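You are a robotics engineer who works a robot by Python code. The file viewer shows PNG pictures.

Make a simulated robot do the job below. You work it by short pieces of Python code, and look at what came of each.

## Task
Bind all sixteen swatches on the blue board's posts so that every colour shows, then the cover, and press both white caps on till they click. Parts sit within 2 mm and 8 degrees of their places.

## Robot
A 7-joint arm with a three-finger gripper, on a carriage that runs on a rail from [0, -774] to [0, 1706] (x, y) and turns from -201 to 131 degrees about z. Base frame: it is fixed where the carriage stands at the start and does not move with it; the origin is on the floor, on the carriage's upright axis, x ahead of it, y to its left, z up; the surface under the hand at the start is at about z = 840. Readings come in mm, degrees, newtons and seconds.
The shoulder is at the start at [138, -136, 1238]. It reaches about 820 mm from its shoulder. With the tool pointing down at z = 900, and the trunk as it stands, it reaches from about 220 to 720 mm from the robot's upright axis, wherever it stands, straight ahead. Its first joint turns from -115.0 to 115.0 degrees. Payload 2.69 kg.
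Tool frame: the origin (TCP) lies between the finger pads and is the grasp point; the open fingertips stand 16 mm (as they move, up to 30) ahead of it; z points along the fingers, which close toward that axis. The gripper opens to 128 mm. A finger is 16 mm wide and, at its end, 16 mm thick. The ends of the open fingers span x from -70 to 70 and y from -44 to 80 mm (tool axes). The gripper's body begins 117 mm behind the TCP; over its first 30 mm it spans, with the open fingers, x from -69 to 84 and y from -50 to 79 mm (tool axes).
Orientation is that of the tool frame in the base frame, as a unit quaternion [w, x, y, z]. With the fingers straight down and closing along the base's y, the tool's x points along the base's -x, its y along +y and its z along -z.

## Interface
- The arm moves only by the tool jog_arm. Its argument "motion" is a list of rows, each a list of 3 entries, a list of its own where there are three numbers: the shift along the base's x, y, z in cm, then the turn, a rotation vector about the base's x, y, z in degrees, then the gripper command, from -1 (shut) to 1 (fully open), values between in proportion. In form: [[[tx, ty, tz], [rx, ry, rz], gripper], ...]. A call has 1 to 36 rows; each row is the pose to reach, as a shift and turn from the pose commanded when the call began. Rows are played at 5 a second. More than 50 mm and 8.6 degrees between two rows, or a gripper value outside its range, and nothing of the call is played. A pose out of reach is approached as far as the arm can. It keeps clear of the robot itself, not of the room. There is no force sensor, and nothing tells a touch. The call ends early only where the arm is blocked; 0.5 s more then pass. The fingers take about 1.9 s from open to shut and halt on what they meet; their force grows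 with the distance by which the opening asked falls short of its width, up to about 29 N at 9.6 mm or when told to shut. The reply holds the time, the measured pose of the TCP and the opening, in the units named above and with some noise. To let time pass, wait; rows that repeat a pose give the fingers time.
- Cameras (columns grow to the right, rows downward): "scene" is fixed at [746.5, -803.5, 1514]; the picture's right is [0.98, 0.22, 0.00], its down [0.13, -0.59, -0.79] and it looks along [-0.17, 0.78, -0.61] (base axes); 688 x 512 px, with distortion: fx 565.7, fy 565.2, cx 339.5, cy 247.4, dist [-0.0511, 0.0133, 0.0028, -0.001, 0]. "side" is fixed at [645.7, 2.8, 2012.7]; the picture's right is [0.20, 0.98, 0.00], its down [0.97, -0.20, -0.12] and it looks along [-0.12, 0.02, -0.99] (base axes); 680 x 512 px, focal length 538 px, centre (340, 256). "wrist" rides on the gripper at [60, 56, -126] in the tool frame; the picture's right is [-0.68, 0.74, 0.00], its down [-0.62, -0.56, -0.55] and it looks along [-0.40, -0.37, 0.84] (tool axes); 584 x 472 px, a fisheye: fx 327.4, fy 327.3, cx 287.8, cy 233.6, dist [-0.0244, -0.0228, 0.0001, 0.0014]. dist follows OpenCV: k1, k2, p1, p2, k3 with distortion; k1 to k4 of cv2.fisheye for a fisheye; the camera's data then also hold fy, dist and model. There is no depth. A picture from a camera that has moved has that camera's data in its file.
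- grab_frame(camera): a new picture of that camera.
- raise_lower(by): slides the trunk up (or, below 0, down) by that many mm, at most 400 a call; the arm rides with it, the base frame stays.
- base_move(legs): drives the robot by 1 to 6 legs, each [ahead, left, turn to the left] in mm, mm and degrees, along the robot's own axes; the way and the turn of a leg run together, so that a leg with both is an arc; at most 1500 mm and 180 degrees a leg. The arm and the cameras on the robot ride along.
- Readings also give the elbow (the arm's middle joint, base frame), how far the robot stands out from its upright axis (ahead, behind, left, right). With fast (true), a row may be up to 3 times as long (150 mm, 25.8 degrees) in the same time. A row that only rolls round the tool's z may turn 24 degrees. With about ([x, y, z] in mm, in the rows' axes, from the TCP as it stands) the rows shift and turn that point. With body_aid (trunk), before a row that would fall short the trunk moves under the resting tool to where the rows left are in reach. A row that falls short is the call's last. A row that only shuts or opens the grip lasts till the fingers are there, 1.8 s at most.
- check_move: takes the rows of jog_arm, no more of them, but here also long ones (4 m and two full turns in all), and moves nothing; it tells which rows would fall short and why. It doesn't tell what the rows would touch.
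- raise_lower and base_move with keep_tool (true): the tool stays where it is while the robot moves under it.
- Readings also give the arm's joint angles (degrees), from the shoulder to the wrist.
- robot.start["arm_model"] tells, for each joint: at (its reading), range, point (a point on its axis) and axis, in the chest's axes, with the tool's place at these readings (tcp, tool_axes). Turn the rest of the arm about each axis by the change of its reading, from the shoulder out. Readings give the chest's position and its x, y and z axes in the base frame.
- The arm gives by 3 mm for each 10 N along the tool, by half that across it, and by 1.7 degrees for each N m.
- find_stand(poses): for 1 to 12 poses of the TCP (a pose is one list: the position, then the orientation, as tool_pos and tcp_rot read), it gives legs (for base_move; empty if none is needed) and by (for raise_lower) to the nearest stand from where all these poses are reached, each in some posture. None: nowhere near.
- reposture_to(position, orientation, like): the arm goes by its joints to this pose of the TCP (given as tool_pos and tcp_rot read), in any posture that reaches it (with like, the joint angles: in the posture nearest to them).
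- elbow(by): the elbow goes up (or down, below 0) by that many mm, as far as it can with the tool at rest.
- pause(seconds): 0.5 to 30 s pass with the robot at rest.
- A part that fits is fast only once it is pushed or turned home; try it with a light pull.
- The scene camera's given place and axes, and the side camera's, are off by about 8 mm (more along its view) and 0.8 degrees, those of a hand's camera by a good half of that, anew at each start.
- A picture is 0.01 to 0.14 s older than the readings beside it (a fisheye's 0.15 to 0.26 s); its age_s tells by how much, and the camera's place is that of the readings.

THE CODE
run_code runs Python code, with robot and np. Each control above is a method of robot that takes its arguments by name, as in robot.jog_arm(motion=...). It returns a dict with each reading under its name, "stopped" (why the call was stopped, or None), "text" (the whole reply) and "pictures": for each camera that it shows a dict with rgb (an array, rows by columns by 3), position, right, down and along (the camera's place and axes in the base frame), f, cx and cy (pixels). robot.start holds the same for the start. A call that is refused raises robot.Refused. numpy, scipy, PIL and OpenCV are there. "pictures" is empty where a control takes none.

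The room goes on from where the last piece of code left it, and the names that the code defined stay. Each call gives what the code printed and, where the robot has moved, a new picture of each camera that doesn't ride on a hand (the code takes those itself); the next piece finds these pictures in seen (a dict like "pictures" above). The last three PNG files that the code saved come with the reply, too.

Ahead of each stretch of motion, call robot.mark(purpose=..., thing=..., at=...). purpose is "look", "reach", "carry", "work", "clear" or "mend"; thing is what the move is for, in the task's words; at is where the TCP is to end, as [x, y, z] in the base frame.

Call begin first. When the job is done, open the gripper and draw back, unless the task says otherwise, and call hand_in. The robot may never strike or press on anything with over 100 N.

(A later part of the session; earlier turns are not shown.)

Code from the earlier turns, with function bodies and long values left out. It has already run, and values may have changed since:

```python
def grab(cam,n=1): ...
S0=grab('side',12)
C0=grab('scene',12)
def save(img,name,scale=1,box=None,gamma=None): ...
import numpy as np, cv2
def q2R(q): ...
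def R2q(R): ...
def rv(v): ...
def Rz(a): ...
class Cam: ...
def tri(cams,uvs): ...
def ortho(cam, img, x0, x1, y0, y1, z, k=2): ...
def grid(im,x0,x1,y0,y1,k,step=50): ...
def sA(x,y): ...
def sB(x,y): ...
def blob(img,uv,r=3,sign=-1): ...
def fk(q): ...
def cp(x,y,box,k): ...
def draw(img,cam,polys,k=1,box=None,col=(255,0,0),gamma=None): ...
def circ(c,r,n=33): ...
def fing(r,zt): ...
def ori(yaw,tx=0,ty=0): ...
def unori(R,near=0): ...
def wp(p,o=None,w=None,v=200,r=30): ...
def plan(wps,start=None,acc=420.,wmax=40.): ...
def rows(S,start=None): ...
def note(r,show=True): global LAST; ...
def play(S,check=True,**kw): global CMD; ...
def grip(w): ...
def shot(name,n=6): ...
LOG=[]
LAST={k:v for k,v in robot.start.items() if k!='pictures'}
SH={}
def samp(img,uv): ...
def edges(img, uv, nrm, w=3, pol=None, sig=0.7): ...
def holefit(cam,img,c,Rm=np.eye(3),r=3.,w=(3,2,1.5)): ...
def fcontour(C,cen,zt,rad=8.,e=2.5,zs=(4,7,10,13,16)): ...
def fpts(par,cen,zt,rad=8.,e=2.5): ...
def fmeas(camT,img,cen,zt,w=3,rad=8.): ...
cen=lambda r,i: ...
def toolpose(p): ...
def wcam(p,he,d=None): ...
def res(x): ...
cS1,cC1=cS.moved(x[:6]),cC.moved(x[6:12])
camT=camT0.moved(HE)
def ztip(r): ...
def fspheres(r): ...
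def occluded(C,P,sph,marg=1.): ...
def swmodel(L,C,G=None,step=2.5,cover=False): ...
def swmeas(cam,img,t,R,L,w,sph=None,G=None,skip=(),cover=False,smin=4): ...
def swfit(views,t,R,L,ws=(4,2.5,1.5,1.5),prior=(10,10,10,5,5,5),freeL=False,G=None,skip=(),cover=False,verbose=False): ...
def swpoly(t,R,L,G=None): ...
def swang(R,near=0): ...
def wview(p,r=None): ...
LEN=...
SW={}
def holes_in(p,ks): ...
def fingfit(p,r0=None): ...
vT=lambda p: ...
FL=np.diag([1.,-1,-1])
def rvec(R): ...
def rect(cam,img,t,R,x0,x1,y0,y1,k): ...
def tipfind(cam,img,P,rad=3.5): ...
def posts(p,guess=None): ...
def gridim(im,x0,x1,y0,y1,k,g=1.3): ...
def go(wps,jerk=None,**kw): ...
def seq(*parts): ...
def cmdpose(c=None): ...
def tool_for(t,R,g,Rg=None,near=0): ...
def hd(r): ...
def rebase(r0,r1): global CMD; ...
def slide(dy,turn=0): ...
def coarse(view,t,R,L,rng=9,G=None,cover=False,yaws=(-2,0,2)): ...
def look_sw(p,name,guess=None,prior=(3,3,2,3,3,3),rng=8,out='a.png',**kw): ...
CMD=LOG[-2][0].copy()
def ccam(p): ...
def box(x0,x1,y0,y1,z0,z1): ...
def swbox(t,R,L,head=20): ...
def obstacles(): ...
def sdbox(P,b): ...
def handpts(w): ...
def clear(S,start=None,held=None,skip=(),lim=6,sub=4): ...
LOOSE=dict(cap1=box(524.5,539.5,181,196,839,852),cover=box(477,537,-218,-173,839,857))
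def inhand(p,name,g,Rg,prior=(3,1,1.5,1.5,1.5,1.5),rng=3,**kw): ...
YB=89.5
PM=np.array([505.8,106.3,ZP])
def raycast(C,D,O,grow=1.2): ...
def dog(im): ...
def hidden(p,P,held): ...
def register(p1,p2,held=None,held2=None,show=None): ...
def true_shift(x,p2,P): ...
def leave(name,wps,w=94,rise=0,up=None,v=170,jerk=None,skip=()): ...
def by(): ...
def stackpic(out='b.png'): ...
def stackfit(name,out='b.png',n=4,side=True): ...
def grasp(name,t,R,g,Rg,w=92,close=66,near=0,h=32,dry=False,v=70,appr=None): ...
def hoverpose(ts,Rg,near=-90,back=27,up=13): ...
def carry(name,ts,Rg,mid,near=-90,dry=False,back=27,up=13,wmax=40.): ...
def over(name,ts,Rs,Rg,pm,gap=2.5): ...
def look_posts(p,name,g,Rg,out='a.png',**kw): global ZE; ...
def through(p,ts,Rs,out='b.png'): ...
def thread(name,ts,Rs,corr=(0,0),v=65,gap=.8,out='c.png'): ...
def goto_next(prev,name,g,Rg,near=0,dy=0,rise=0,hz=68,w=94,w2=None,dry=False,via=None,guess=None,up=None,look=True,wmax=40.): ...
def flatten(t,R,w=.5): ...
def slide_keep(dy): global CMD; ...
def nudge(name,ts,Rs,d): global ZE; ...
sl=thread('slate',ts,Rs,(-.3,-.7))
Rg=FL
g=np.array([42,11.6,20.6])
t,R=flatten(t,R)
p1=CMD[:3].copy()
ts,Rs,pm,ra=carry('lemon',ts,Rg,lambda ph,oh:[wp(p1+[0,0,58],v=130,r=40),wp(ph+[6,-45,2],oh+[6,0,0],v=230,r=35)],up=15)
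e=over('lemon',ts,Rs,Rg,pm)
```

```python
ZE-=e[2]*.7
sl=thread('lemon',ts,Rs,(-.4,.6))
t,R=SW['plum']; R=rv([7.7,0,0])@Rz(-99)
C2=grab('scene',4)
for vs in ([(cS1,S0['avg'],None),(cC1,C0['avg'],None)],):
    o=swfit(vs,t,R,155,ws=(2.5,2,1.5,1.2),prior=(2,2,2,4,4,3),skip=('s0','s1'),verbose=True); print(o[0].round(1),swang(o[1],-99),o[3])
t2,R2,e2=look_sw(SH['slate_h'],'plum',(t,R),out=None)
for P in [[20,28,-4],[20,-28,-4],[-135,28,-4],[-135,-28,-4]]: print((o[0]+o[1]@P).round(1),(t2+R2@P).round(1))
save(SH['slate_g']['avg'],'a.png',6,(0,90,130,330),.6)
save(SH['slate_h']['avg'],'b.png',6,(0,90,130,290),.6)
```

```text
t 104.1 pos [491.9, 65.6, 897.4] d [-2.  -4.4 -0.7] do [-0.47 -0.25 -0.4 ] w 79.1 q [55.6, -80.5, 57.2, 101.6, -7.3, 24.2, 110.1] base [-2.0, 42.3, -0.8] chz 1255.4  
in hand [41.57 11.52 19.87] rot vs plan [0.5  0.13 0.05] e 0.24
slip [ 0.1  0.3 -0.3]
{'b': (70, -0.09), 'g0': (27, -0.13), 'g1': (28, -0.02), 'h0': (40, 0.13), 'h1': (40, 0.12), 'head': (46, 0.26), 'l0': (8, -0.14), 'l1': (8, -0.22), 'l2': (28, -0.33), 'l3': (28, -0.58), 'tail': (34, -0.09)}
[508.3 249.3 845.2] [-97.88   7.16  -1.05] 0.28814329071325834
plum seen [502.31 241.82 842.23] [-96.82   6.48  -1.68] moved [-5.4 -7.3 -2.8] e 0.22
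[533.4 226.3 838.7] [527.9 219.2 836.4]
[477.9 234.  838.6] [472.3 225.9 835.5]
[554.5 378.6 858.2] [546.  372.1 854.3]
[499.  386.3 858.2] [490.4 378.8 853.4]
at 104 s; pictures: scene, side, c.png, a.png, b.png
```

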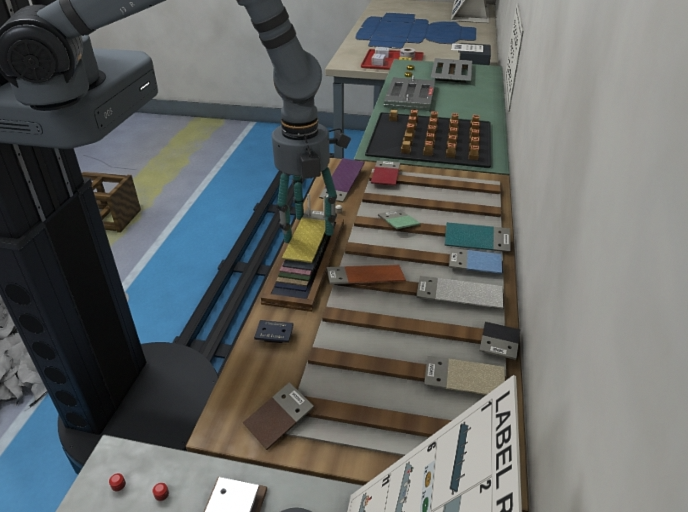

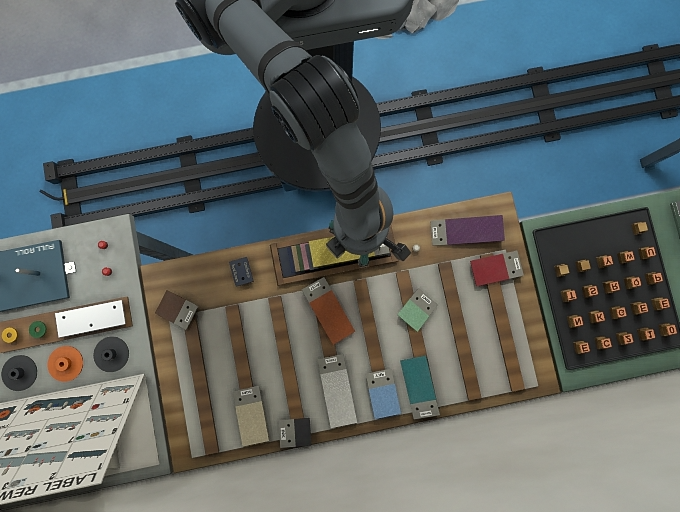

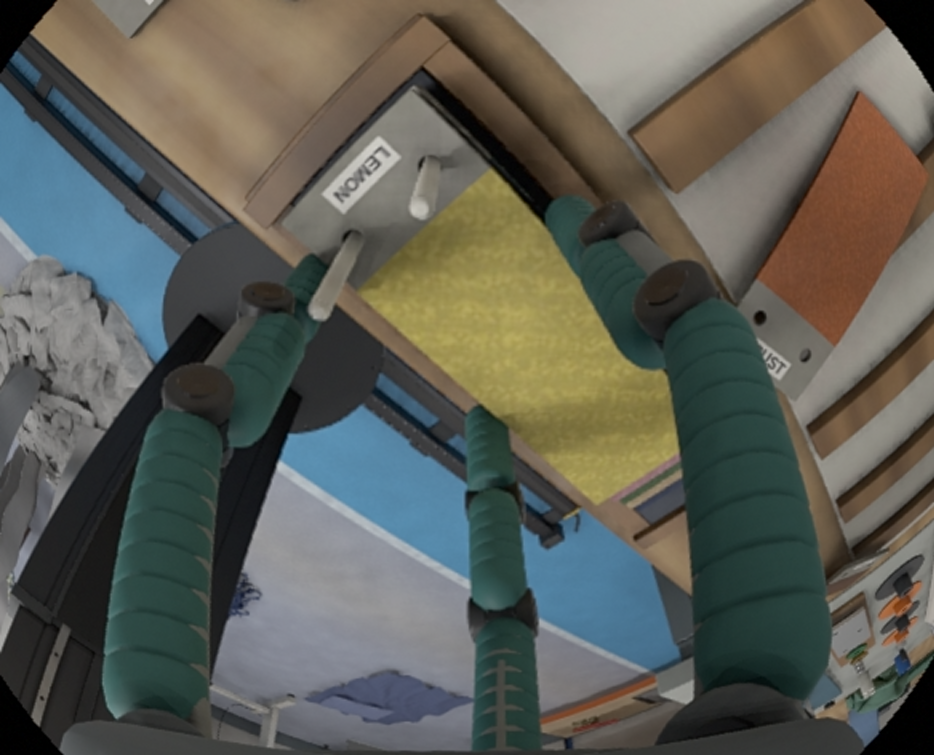

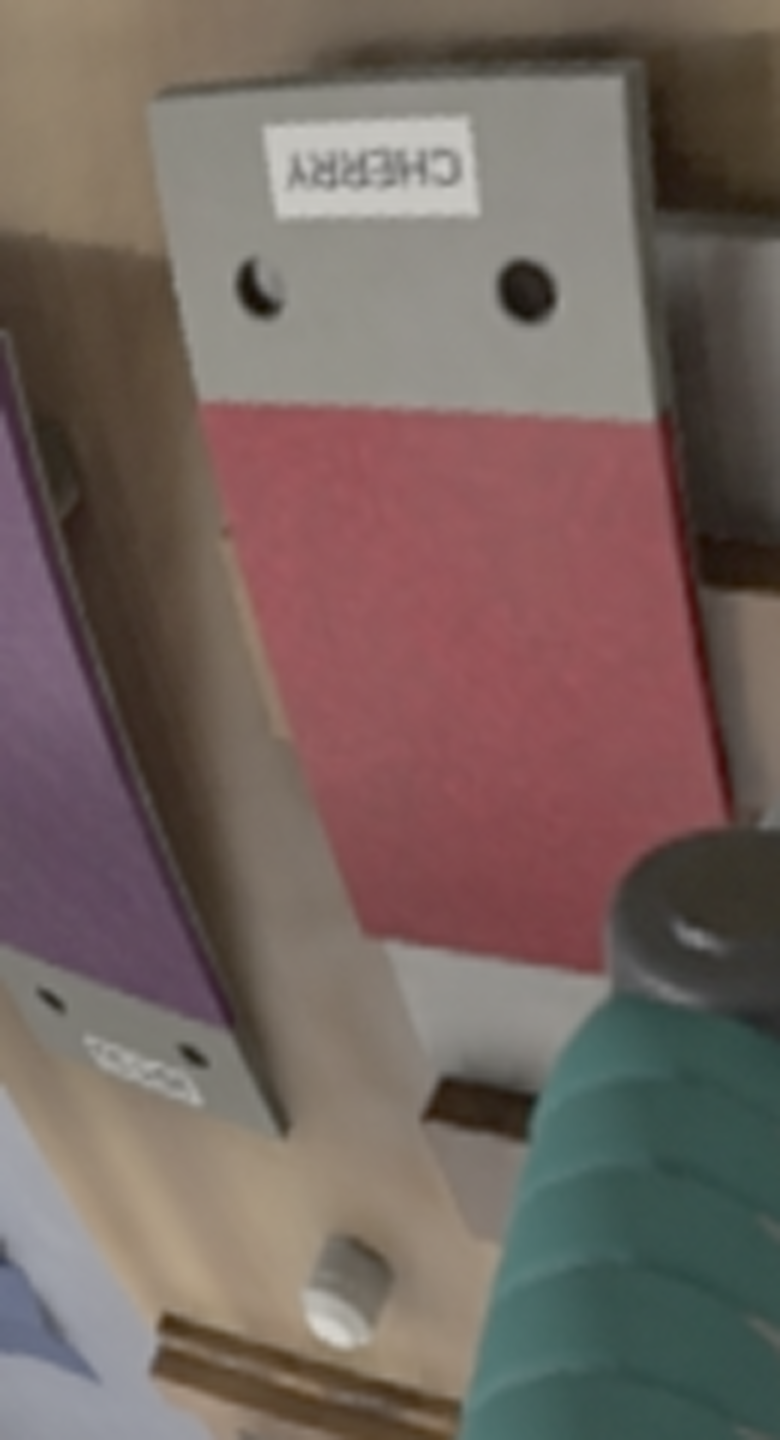

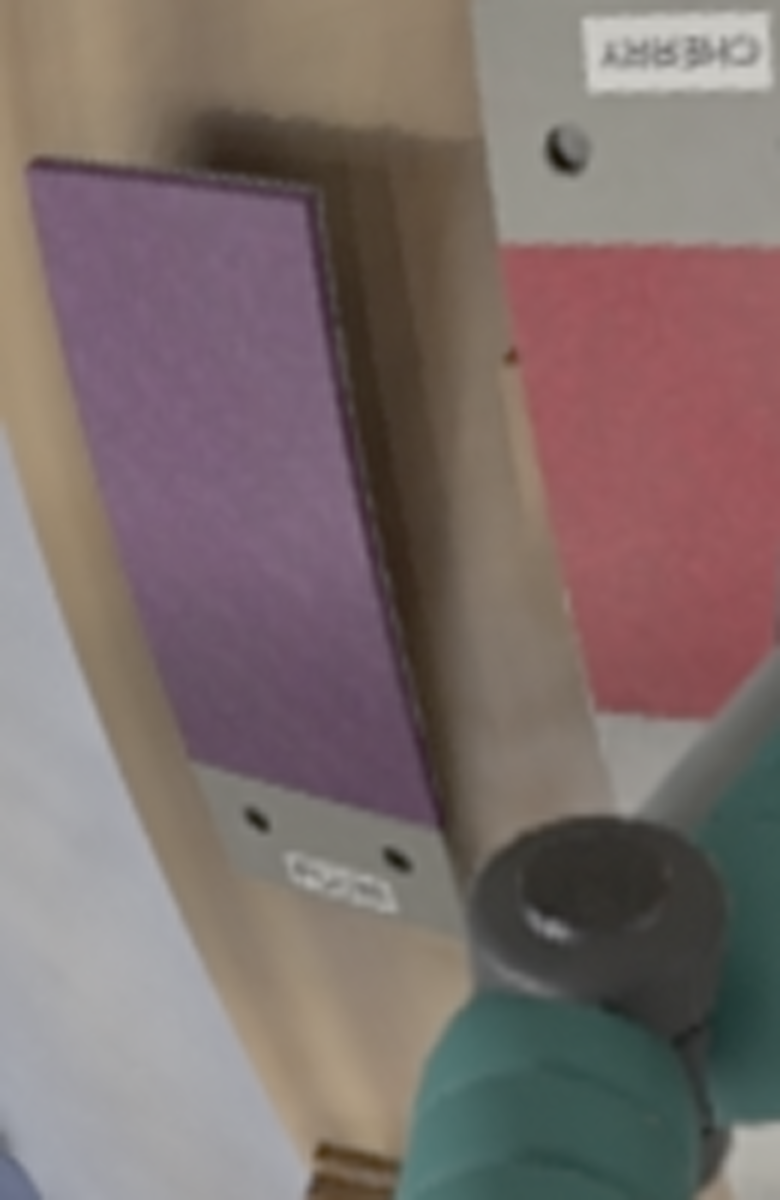

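```python
SW['plum']=(o[0],o[1]); Rg=FL; g=np.array([66,11.6,20.8])
t,R,e=goto_next('lemon','plum',g,Rg,near=81,via=lambda ph,o:[wp([510,215,975],[10,o[1]*.5,o[2]*.5],v=220,r=80)],hz=62,wmax=41)
stackfit('lemon',side=False)
```

```text
clearance: {'stack': (4.8, 'f2', 0)}
27 rows; target [528.4 310.  874.1] [82.1  7.2 -1. ]
t 104.9 pos [493.9, 66.5, 896.0] d [ 0.  -3.5 -2.1] do [-0.39 -0.24 -0.08] w 94.2 q [55.3, -80.3, 57.4, 101.5, -7.0, 24.6, 109.7] base [-2.0, 42.4, -0.8] chz 1255.0  
t 110.6 pos [526.3, 297.2, 933.8] d [-1.  -5.  -1.8] do [-0.41  0.09  0.2 ] w 94.2 q [28.1, -71.0, 59.1, 82.0, -1.5, 39.2, -56.5] base [-2.0, 42.3, -0.8] chz 1252.5  
plum seen [510.46 254.   847.2 ] [-97.56   8.    -2.41] moved [2.2 4.7 2. ] e 0.25
lemon on stack [505.6 106.4 872.4] [89.24 -1.45  0.03] expected z 872.2 e 0.16
at 111 s; pictures: scene, side, a.png, b.png
```

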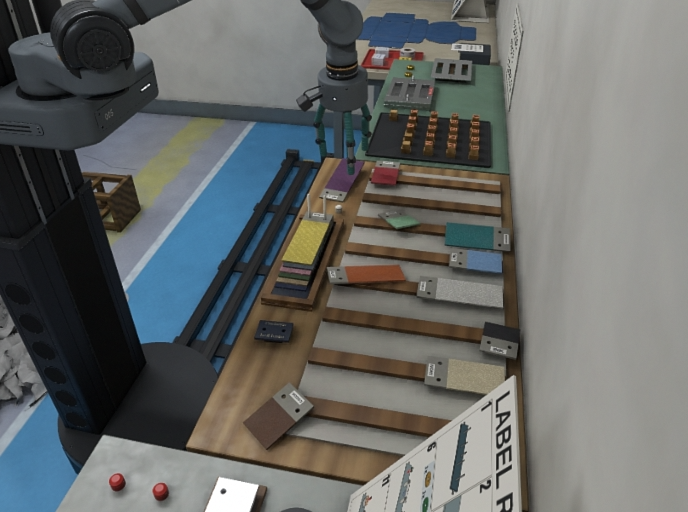

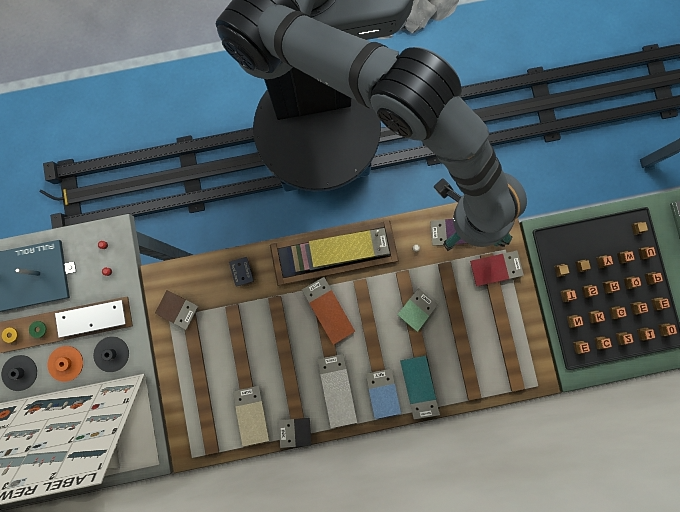

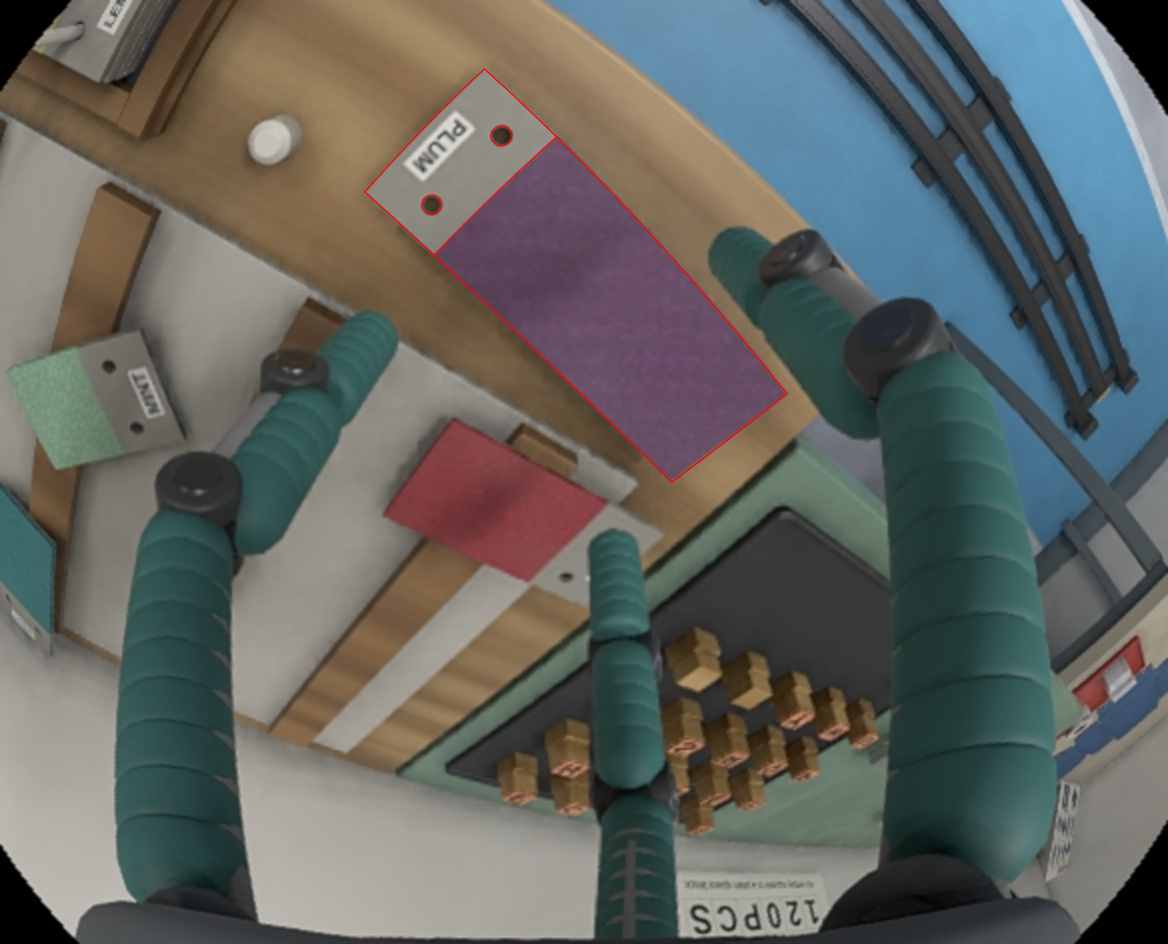

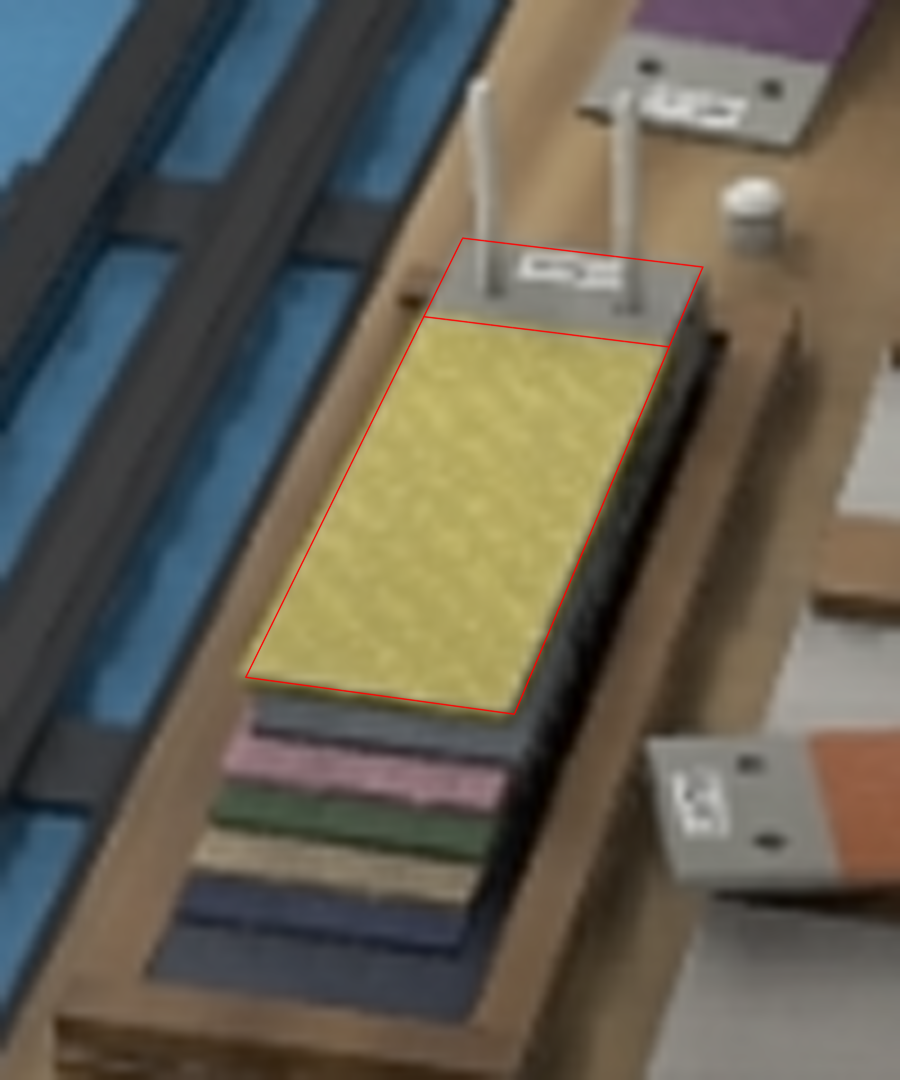

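```python
off=np.mean([np.array(r_['tool_pos'])-c_[:3] for c_,r_ in LOG[-7:]],0); print(off)
CMD[:3]+=off; SH['plum_h']['cmd'][:3]+=off
t,R,e=look_sw(SH['plum_h'],'plum',out=None)
R=Rz(-97.6)@rv([0,7.6,0]); print(swang(R,-97))
ts,Rs=grasp('plum',t,R,g,Rg,near=81)
p1=CMD[:3].copy(); o1=CMD[3:6].copy()
ts,Rs,pm,ra=carry('plum',ts,Rg,lambda ph,oh:[wp(p1+[-1,-7,55],v=110,r=40),wp([545,170,990],[-15,0,0],v=220,r=80),wp(ph+[22,8,16],oh+[8,0,0],v=220,r=30)],up=15,wmax=41)
assert abs(pm[0]-505.8)<4 and abs(pm[1]-106.3)<6 and 1.2<ra<2
e=over('plum',ts,Rs,Rg,pm)
```

```text
[-0.98695298 -4.20848244 -2.04273898]
plum seen [509.47 249.79 845.17] [-97.56   7.99  -2.39] moved [1.2 0.5 0. ] e 0.25
[-97.6    7.53  -1.01]
clearance: {'plum': (2.6, 'f2', 4), 'table': (3.0, 'f2', 4)}
grasp at [529.3 310.4 874.5] [82.4  7.5 -1. ]
t 112.9 pos [528.6, 312.2, 874.4] d [-0.7  1.8 -0.1] do [-0.13  0.13  0.08] w 79.2 q [27.6, -71.5, 70.1, 74.3, 1.0, 34.8, -56.2] base [-2.0, 42.3, -0.8] chz 1255.5  
in hand [69.   11.6  20.85] rot vs plan [ 1.26 -0.34 -0.17] e 0.27
clearance: {}
26 rows
t 118.6 pos [493.4, 10.7, 960.6] d [-0.2  0.3 -1.5] do [-0.23 -0.24 -0.24] w 79.2 q [58.4, -75.5, 44.4, 107.8, -8.8, 31.9, 99.4] base [-2.0, 42.3, -0.8] chz 1251.2  
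in hand [69.07 11.19 20.96] rot vs plan [ 0.65 -0.38 -0.21] e 0.24
posts [505.64 106.67 928.22] z by reading/spacing 928.2 921.0 B-pred [-1.35  0.78] False r 1.51 2.23 | holes [505.39  79.37 941.09] [89.71 -0.38  0.65]
step [ 0.2 27.3 -6.4]
t 119.6 pos [494.1, 37.1, 955.0] d [ 0.3 -0.6 -0.7] do [-0.23 -0.16 -0.32] w 79.2 q [55.7, -76.6, 45.8, 106.9, -8.7, 31.5, 103.4] base [-2.0, 42.3, -0.8] chz 1251.2  
hand off by [ 1.35 -1.62 -0.98] turn [-0.08 -0.07  0.15] 12309
at 120 s; pictures: scene, side, c.png, a.png, b.png
```

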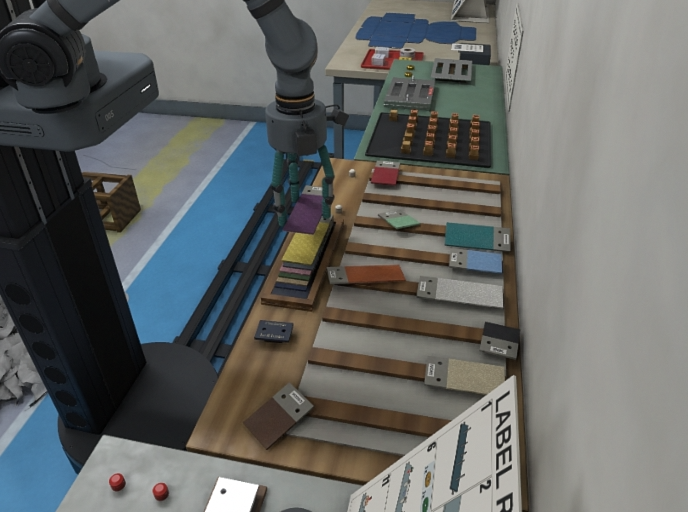

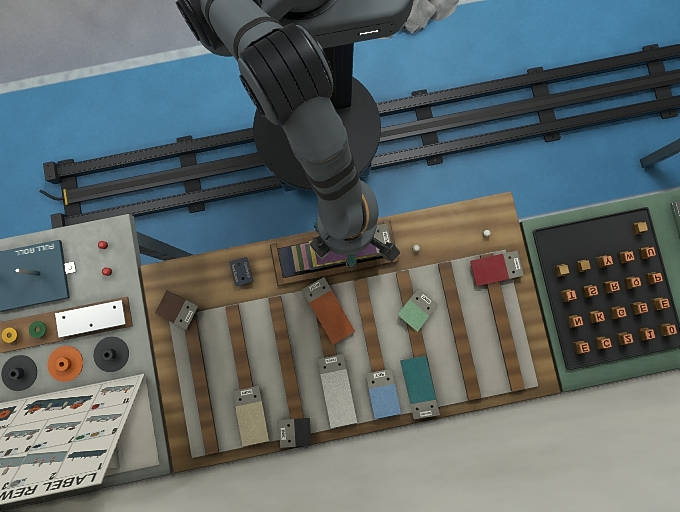

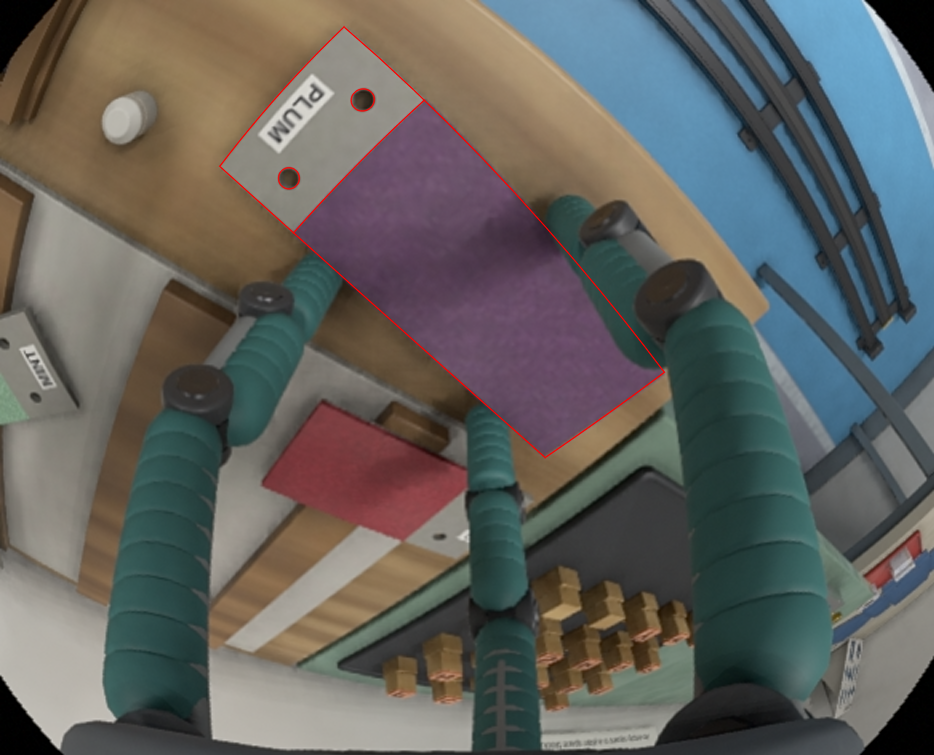

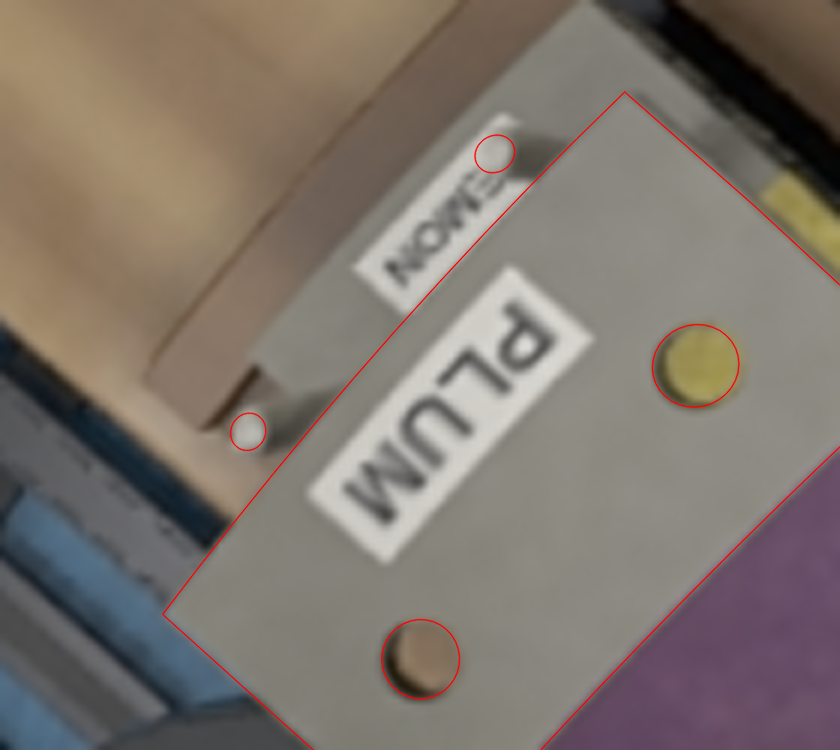

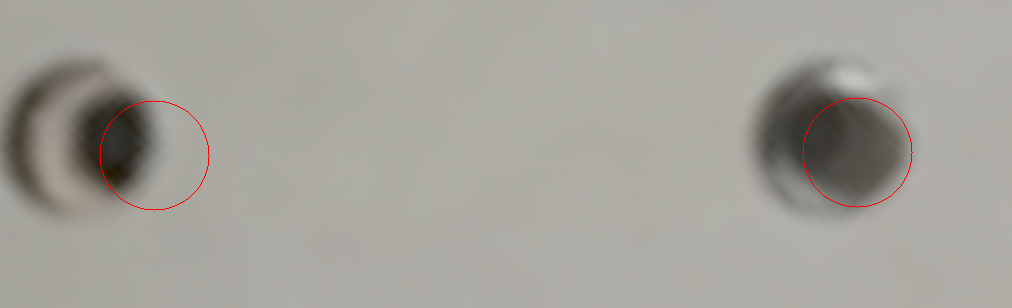

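```python
ZE-=e[2]*.7
sl=thread('plum',ts,Rs,(-1.1,1.2))
S2=grab('side',4); C2=grab('scene',4)
def bright(img,uv,r=6):
    g=img.min(2); u,v=int(uv[0]),int(uv[1]); pt=g[v-r:v+r+1,u-r:u+r+1]; w=np.clip(pt-(pt.max()*.75),0,None); yy,xx=np.mgrid[v-r:v+r+1,u-r:u+r+1]; return np.array([(xx*w).sum(),(yy*w).sum()])/w.sum()
CAP1=tri([cS1,cC1],[bright(S2['avg'],(416,247)),bright(C2['avg'],(338,207))]); CAP2=tri([cS1,cC1],[bright(S2['avg'],(486,233)),bright(C2['avg'],(352,172),4)]); print(CAP1,CAP2)
CAP1,CAP2=CAP1[0],CAP2[0]; LOOSE['cap2']=box(CAP2[0]-7.5,CAP2[0]+7.5,CAP2[1]-7.5,CAP2[1]+7.5,839,852)
def pinch(alpha,lever,d=5.,pair=30,W=56.,flip=False):
    r=(W/2+8)/np.cos(np.radians(30))-.4; Rg=Rz(pair)@rv([0,alpha,0])@FL
    if flip: Rg=Rg@Rz(180)
    P=Rz(pair)@[r/2,0,ztip(r)-d]; return P+Rg@[lever,0,2],Rg
gC,RgC=pinch(15,6); pt,oo=tool_for(*SW['chalk'],gC,RgC,30); print(gC,pt,oo)
clear(np.array([np.r_[pt,oo,80],np.r_[pt,oo,70]]),np.r_[pt-ori(*oo)[:,2]*40,oo,80],lim=9)
print(tool_for(PM,Rz(YB),gC,RgC,-60))
```

```text
t 121.4 pos [493.2, 37.7, 900.6] d [ 0.5 -1.2 -1.9] do [-0.39  0.08 -0.08] w 79.2 q [55.9, -76.7, 54.7, 105.1, -5.9, 23.1, 105.2] base [-2.0, 42.3, -0.8] chz 1251.0  
in hand [69.03 11.44 20.76] rot vs plan [0.6  0.12 0.  ] e 0.23
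slip [-0.   0.2 -0.2]
(array([531.27554831, 189.26999204, 851.82156236]), [array([-0.12, -0.31]), array([0.34, 0.03])]) (array([529.79058393, 347.38867572, 852.22043819]), [array([0.02, 0.05]), array([-0.05, -0.  ])])
[22.39760501 12.93126328 20.61840722] [762.79996613 -41.34043042 883.90956646] [ 29.86        -0.03665188 -14.99995522]
clearance: {'chalk': (1.3, 'f2', 1), 'mat': (6.9, 'f1', 1)}
(array([505.62856856,  86.65590215, 952.80956646]), array([-60.5       , -14.99942885,   0.13089803]))
at 121 s; pictures: scene, side, c.png
```

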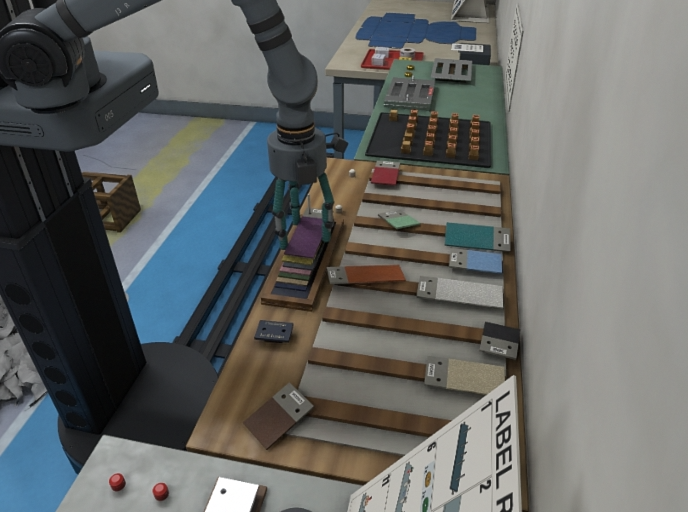

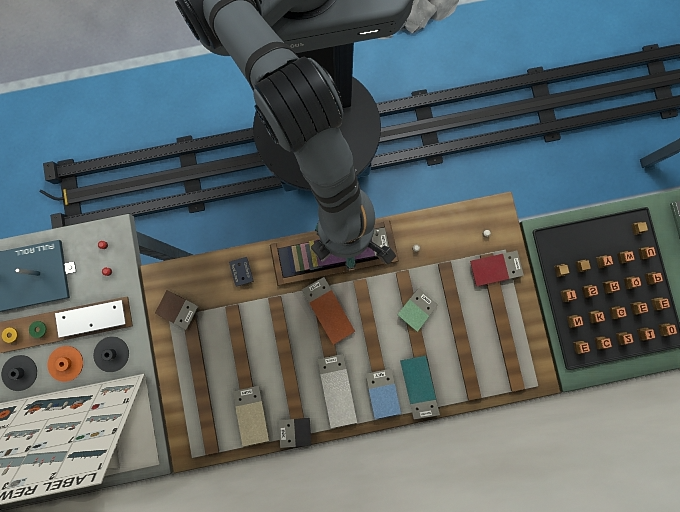

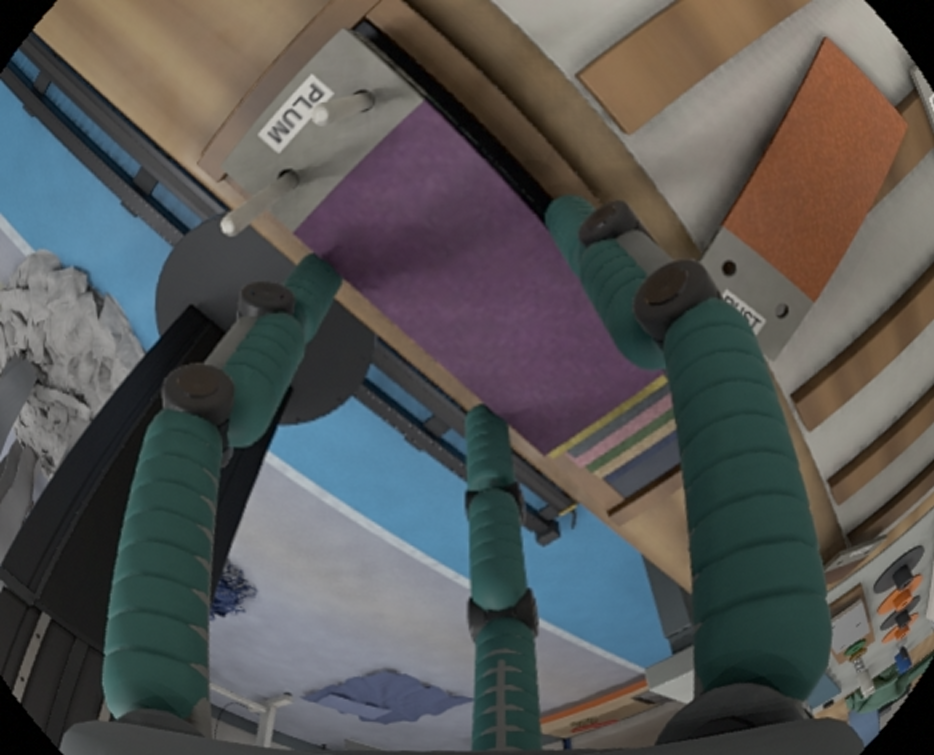

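```python
g,Rg=gC,RgC
t,R,e=goto_next('plum','chalk',g,Rg,near=30,w2=80,hz=55)
stackfit('plum',side=False)
```

```text
clearance: {'stack': (5.9, 'f2', 0)}
21 rows; target [762.8 -41.3 883.9] [ 29.9  -0.  -15. ]
t 122.2 pos [493.7, 38.5, 900.3] d [ 1.  -0.4 -2.2] do [-0.31  0.08 -0.08] w 93.9 q [56.0, -76.8, 54.8, 105.1, -5.8, 22.9, 105.3] base [-2.0, 42.3, -0.8] chz 1250.9  
t 126.6 pos [748.0, -42.4, 937.9] d [-0.6 -1.1  0.9] do [-0.56  0.33  0.24] w 80.4 q [35.2, -36.6, 69.3, 57.4, -11.5, 44.7, -40.4] base [-2.0, 42.3, -0.8] chz 1250.9  
chalk seen [744.78 -40.91 856.61] [180.54  -0.47  -0.46] moved [ 1.6  0.4 -0.7] e 0.36
plum on stack [506.  106.5 876.4] [89.22  0.   -0.03] expected z 876.2 e 0.22
at 127 s; pictures: scene, side, a.png, b.png
```

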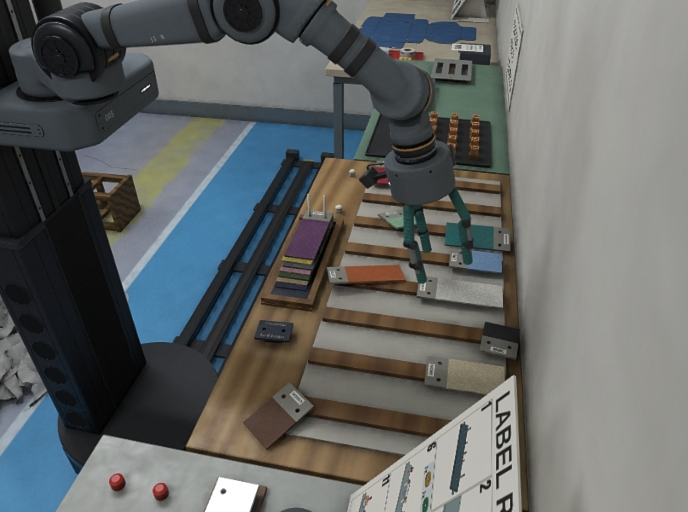

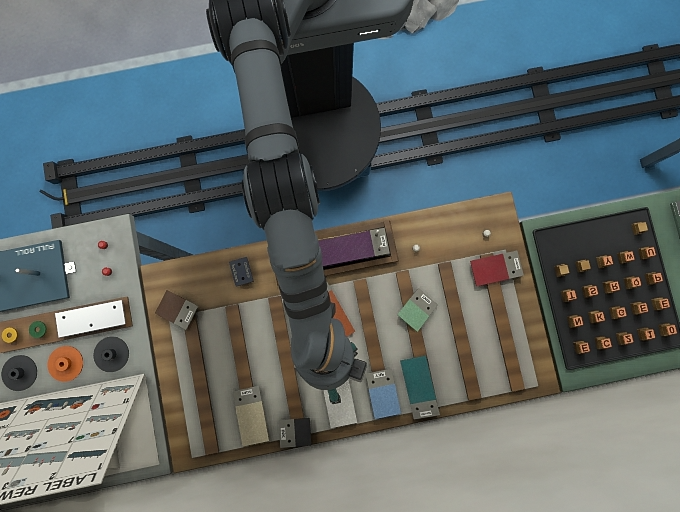

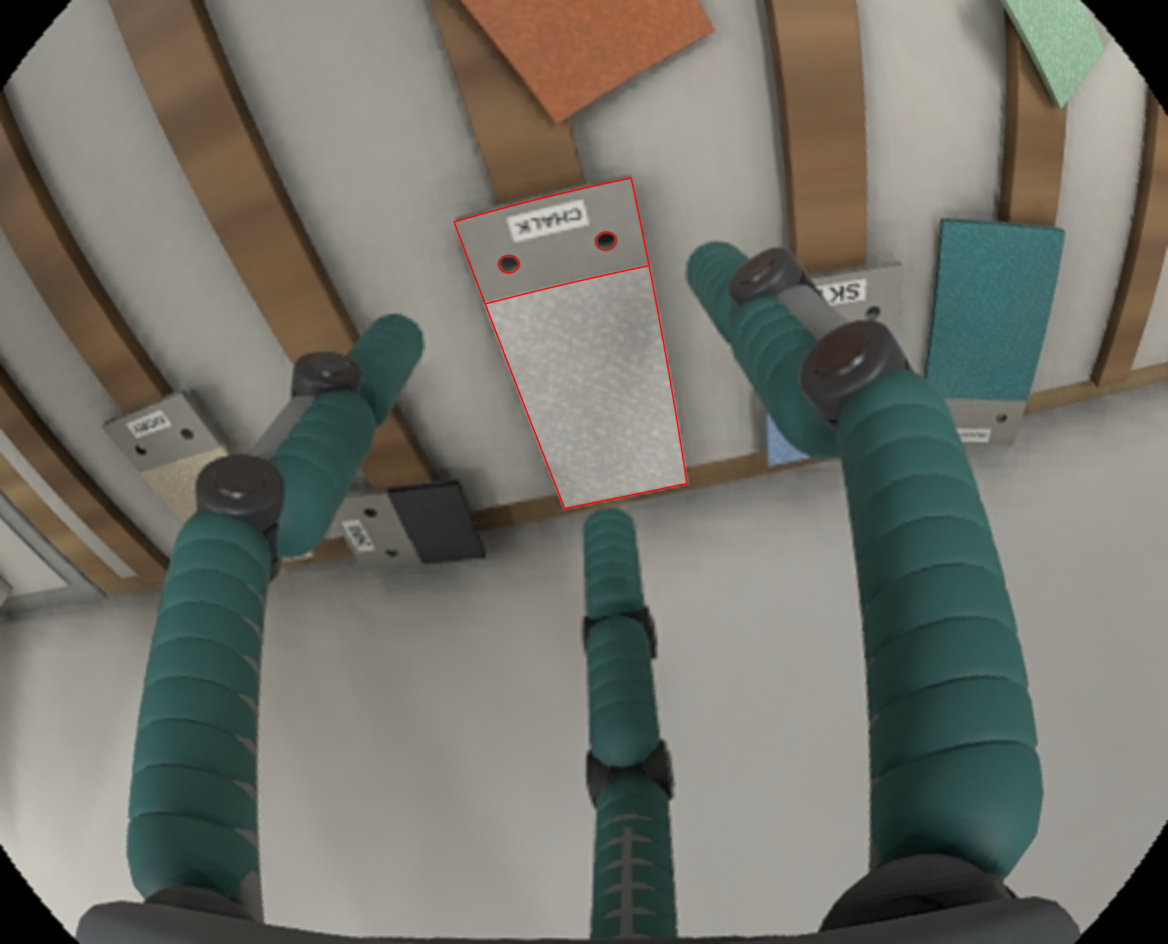

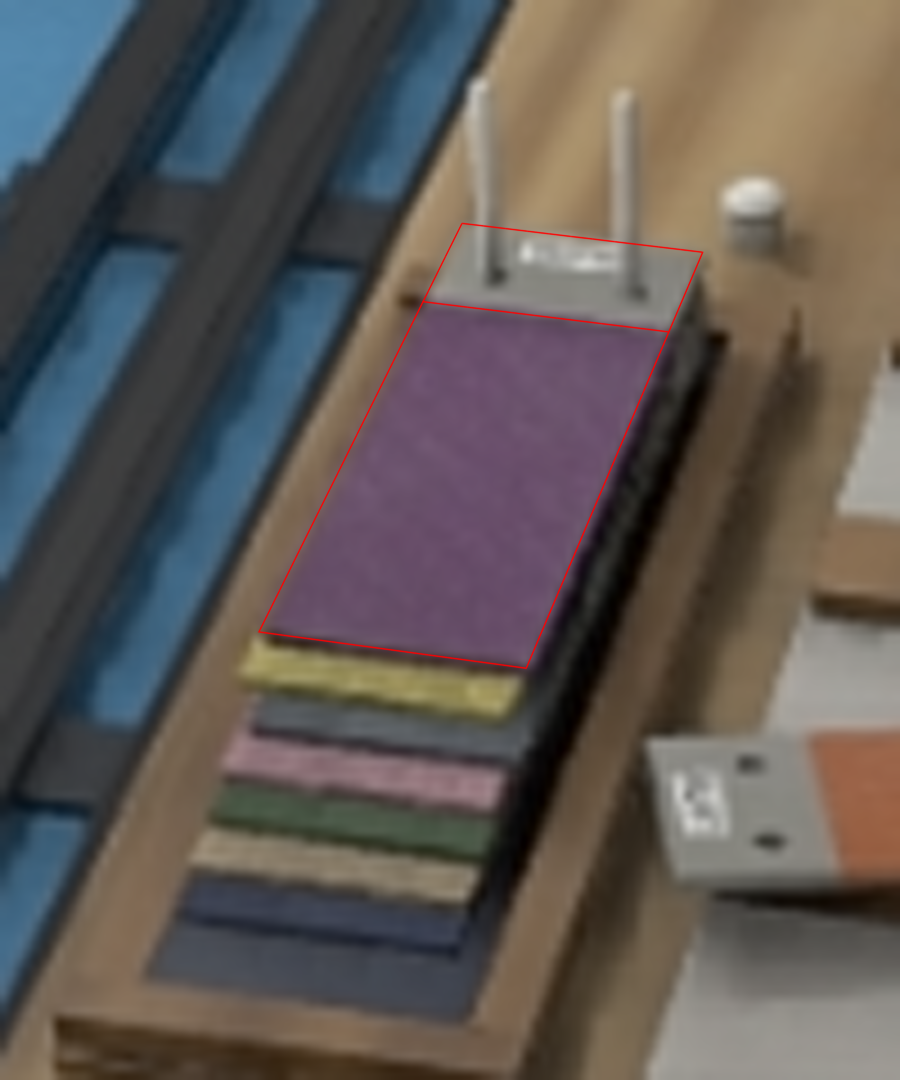

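```python
t,R=flatten(t,R)
ts,Rs=grasp('chalk',t,R,g,Rg,w=80,close=52,near=30,h=28)
print(fingfit(SH['chalk_g'],41.3).round(1))
robot.mark(purpose='carry',thing='chalk swatch',at=[505.6,86.6,915.])
p1=CMD[:3].copy()
go([wp(p1+[-4,0,24],v=70)])
W=shot('chalk_l',3); t2,R2=inhand(W,'chalk',ts,Rs,rng=0,prior=(3,3,3,8,8,8)); save(draw(W['avg'],camT,swpoly(t2,R2,145),2,gamma=.8),'a.png')
print('world',swang(cmdpose()[1]@R2,180))
C2=grab('scene',3); save(C2['avg'],'b.png',7,(385,215,525,330),.8)
```

```text
clearance: {'chalk': (5.6, 'f1', 4)}
grasp at [764.4 -40.7 883.3] [ 30.5   0.1 -15. ]
t 128.7 pos [766.1, -42.9, 883.4] d [ 1.7 -2.2  0.1] do [-0.25  0.01 -0.08] w 66.3 q [29.3, -29.1, 80.0, 47.2, -10.6, 43.8, -43.2] base [-2.0, 42.3, -0.8] chz 1250.9  
in hand [22.6  12.92 19.1 ] rot vs plan [ 0.24  0.04 -0.44] e 0.32
[[ -0.1  41.   29.1  41. ]
 [ 35.5 -20.5  29.1  41. ]
 [-35.3 -20.4  29.2  40.8]]
t 129.8 pos [760.5, -40.7, 905.3] d [ 0.1  0.  -2. ] do [-0.25  0.12 -0.05] w 66.3 q [33.0, -33.9, 77.2, 48.8, -11.5, 45.2, -42.1] base [-2.0, 42.3, -0.8] chz 1256.0  
in hand [22.61 13.06 18.6 ] rot vs plan [-0.11  0.19  0.05] e 0.33
world [180.86  -0.32   0.13]
at 130 s; pictures: scene, side, c.png, a.png, b.png
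```

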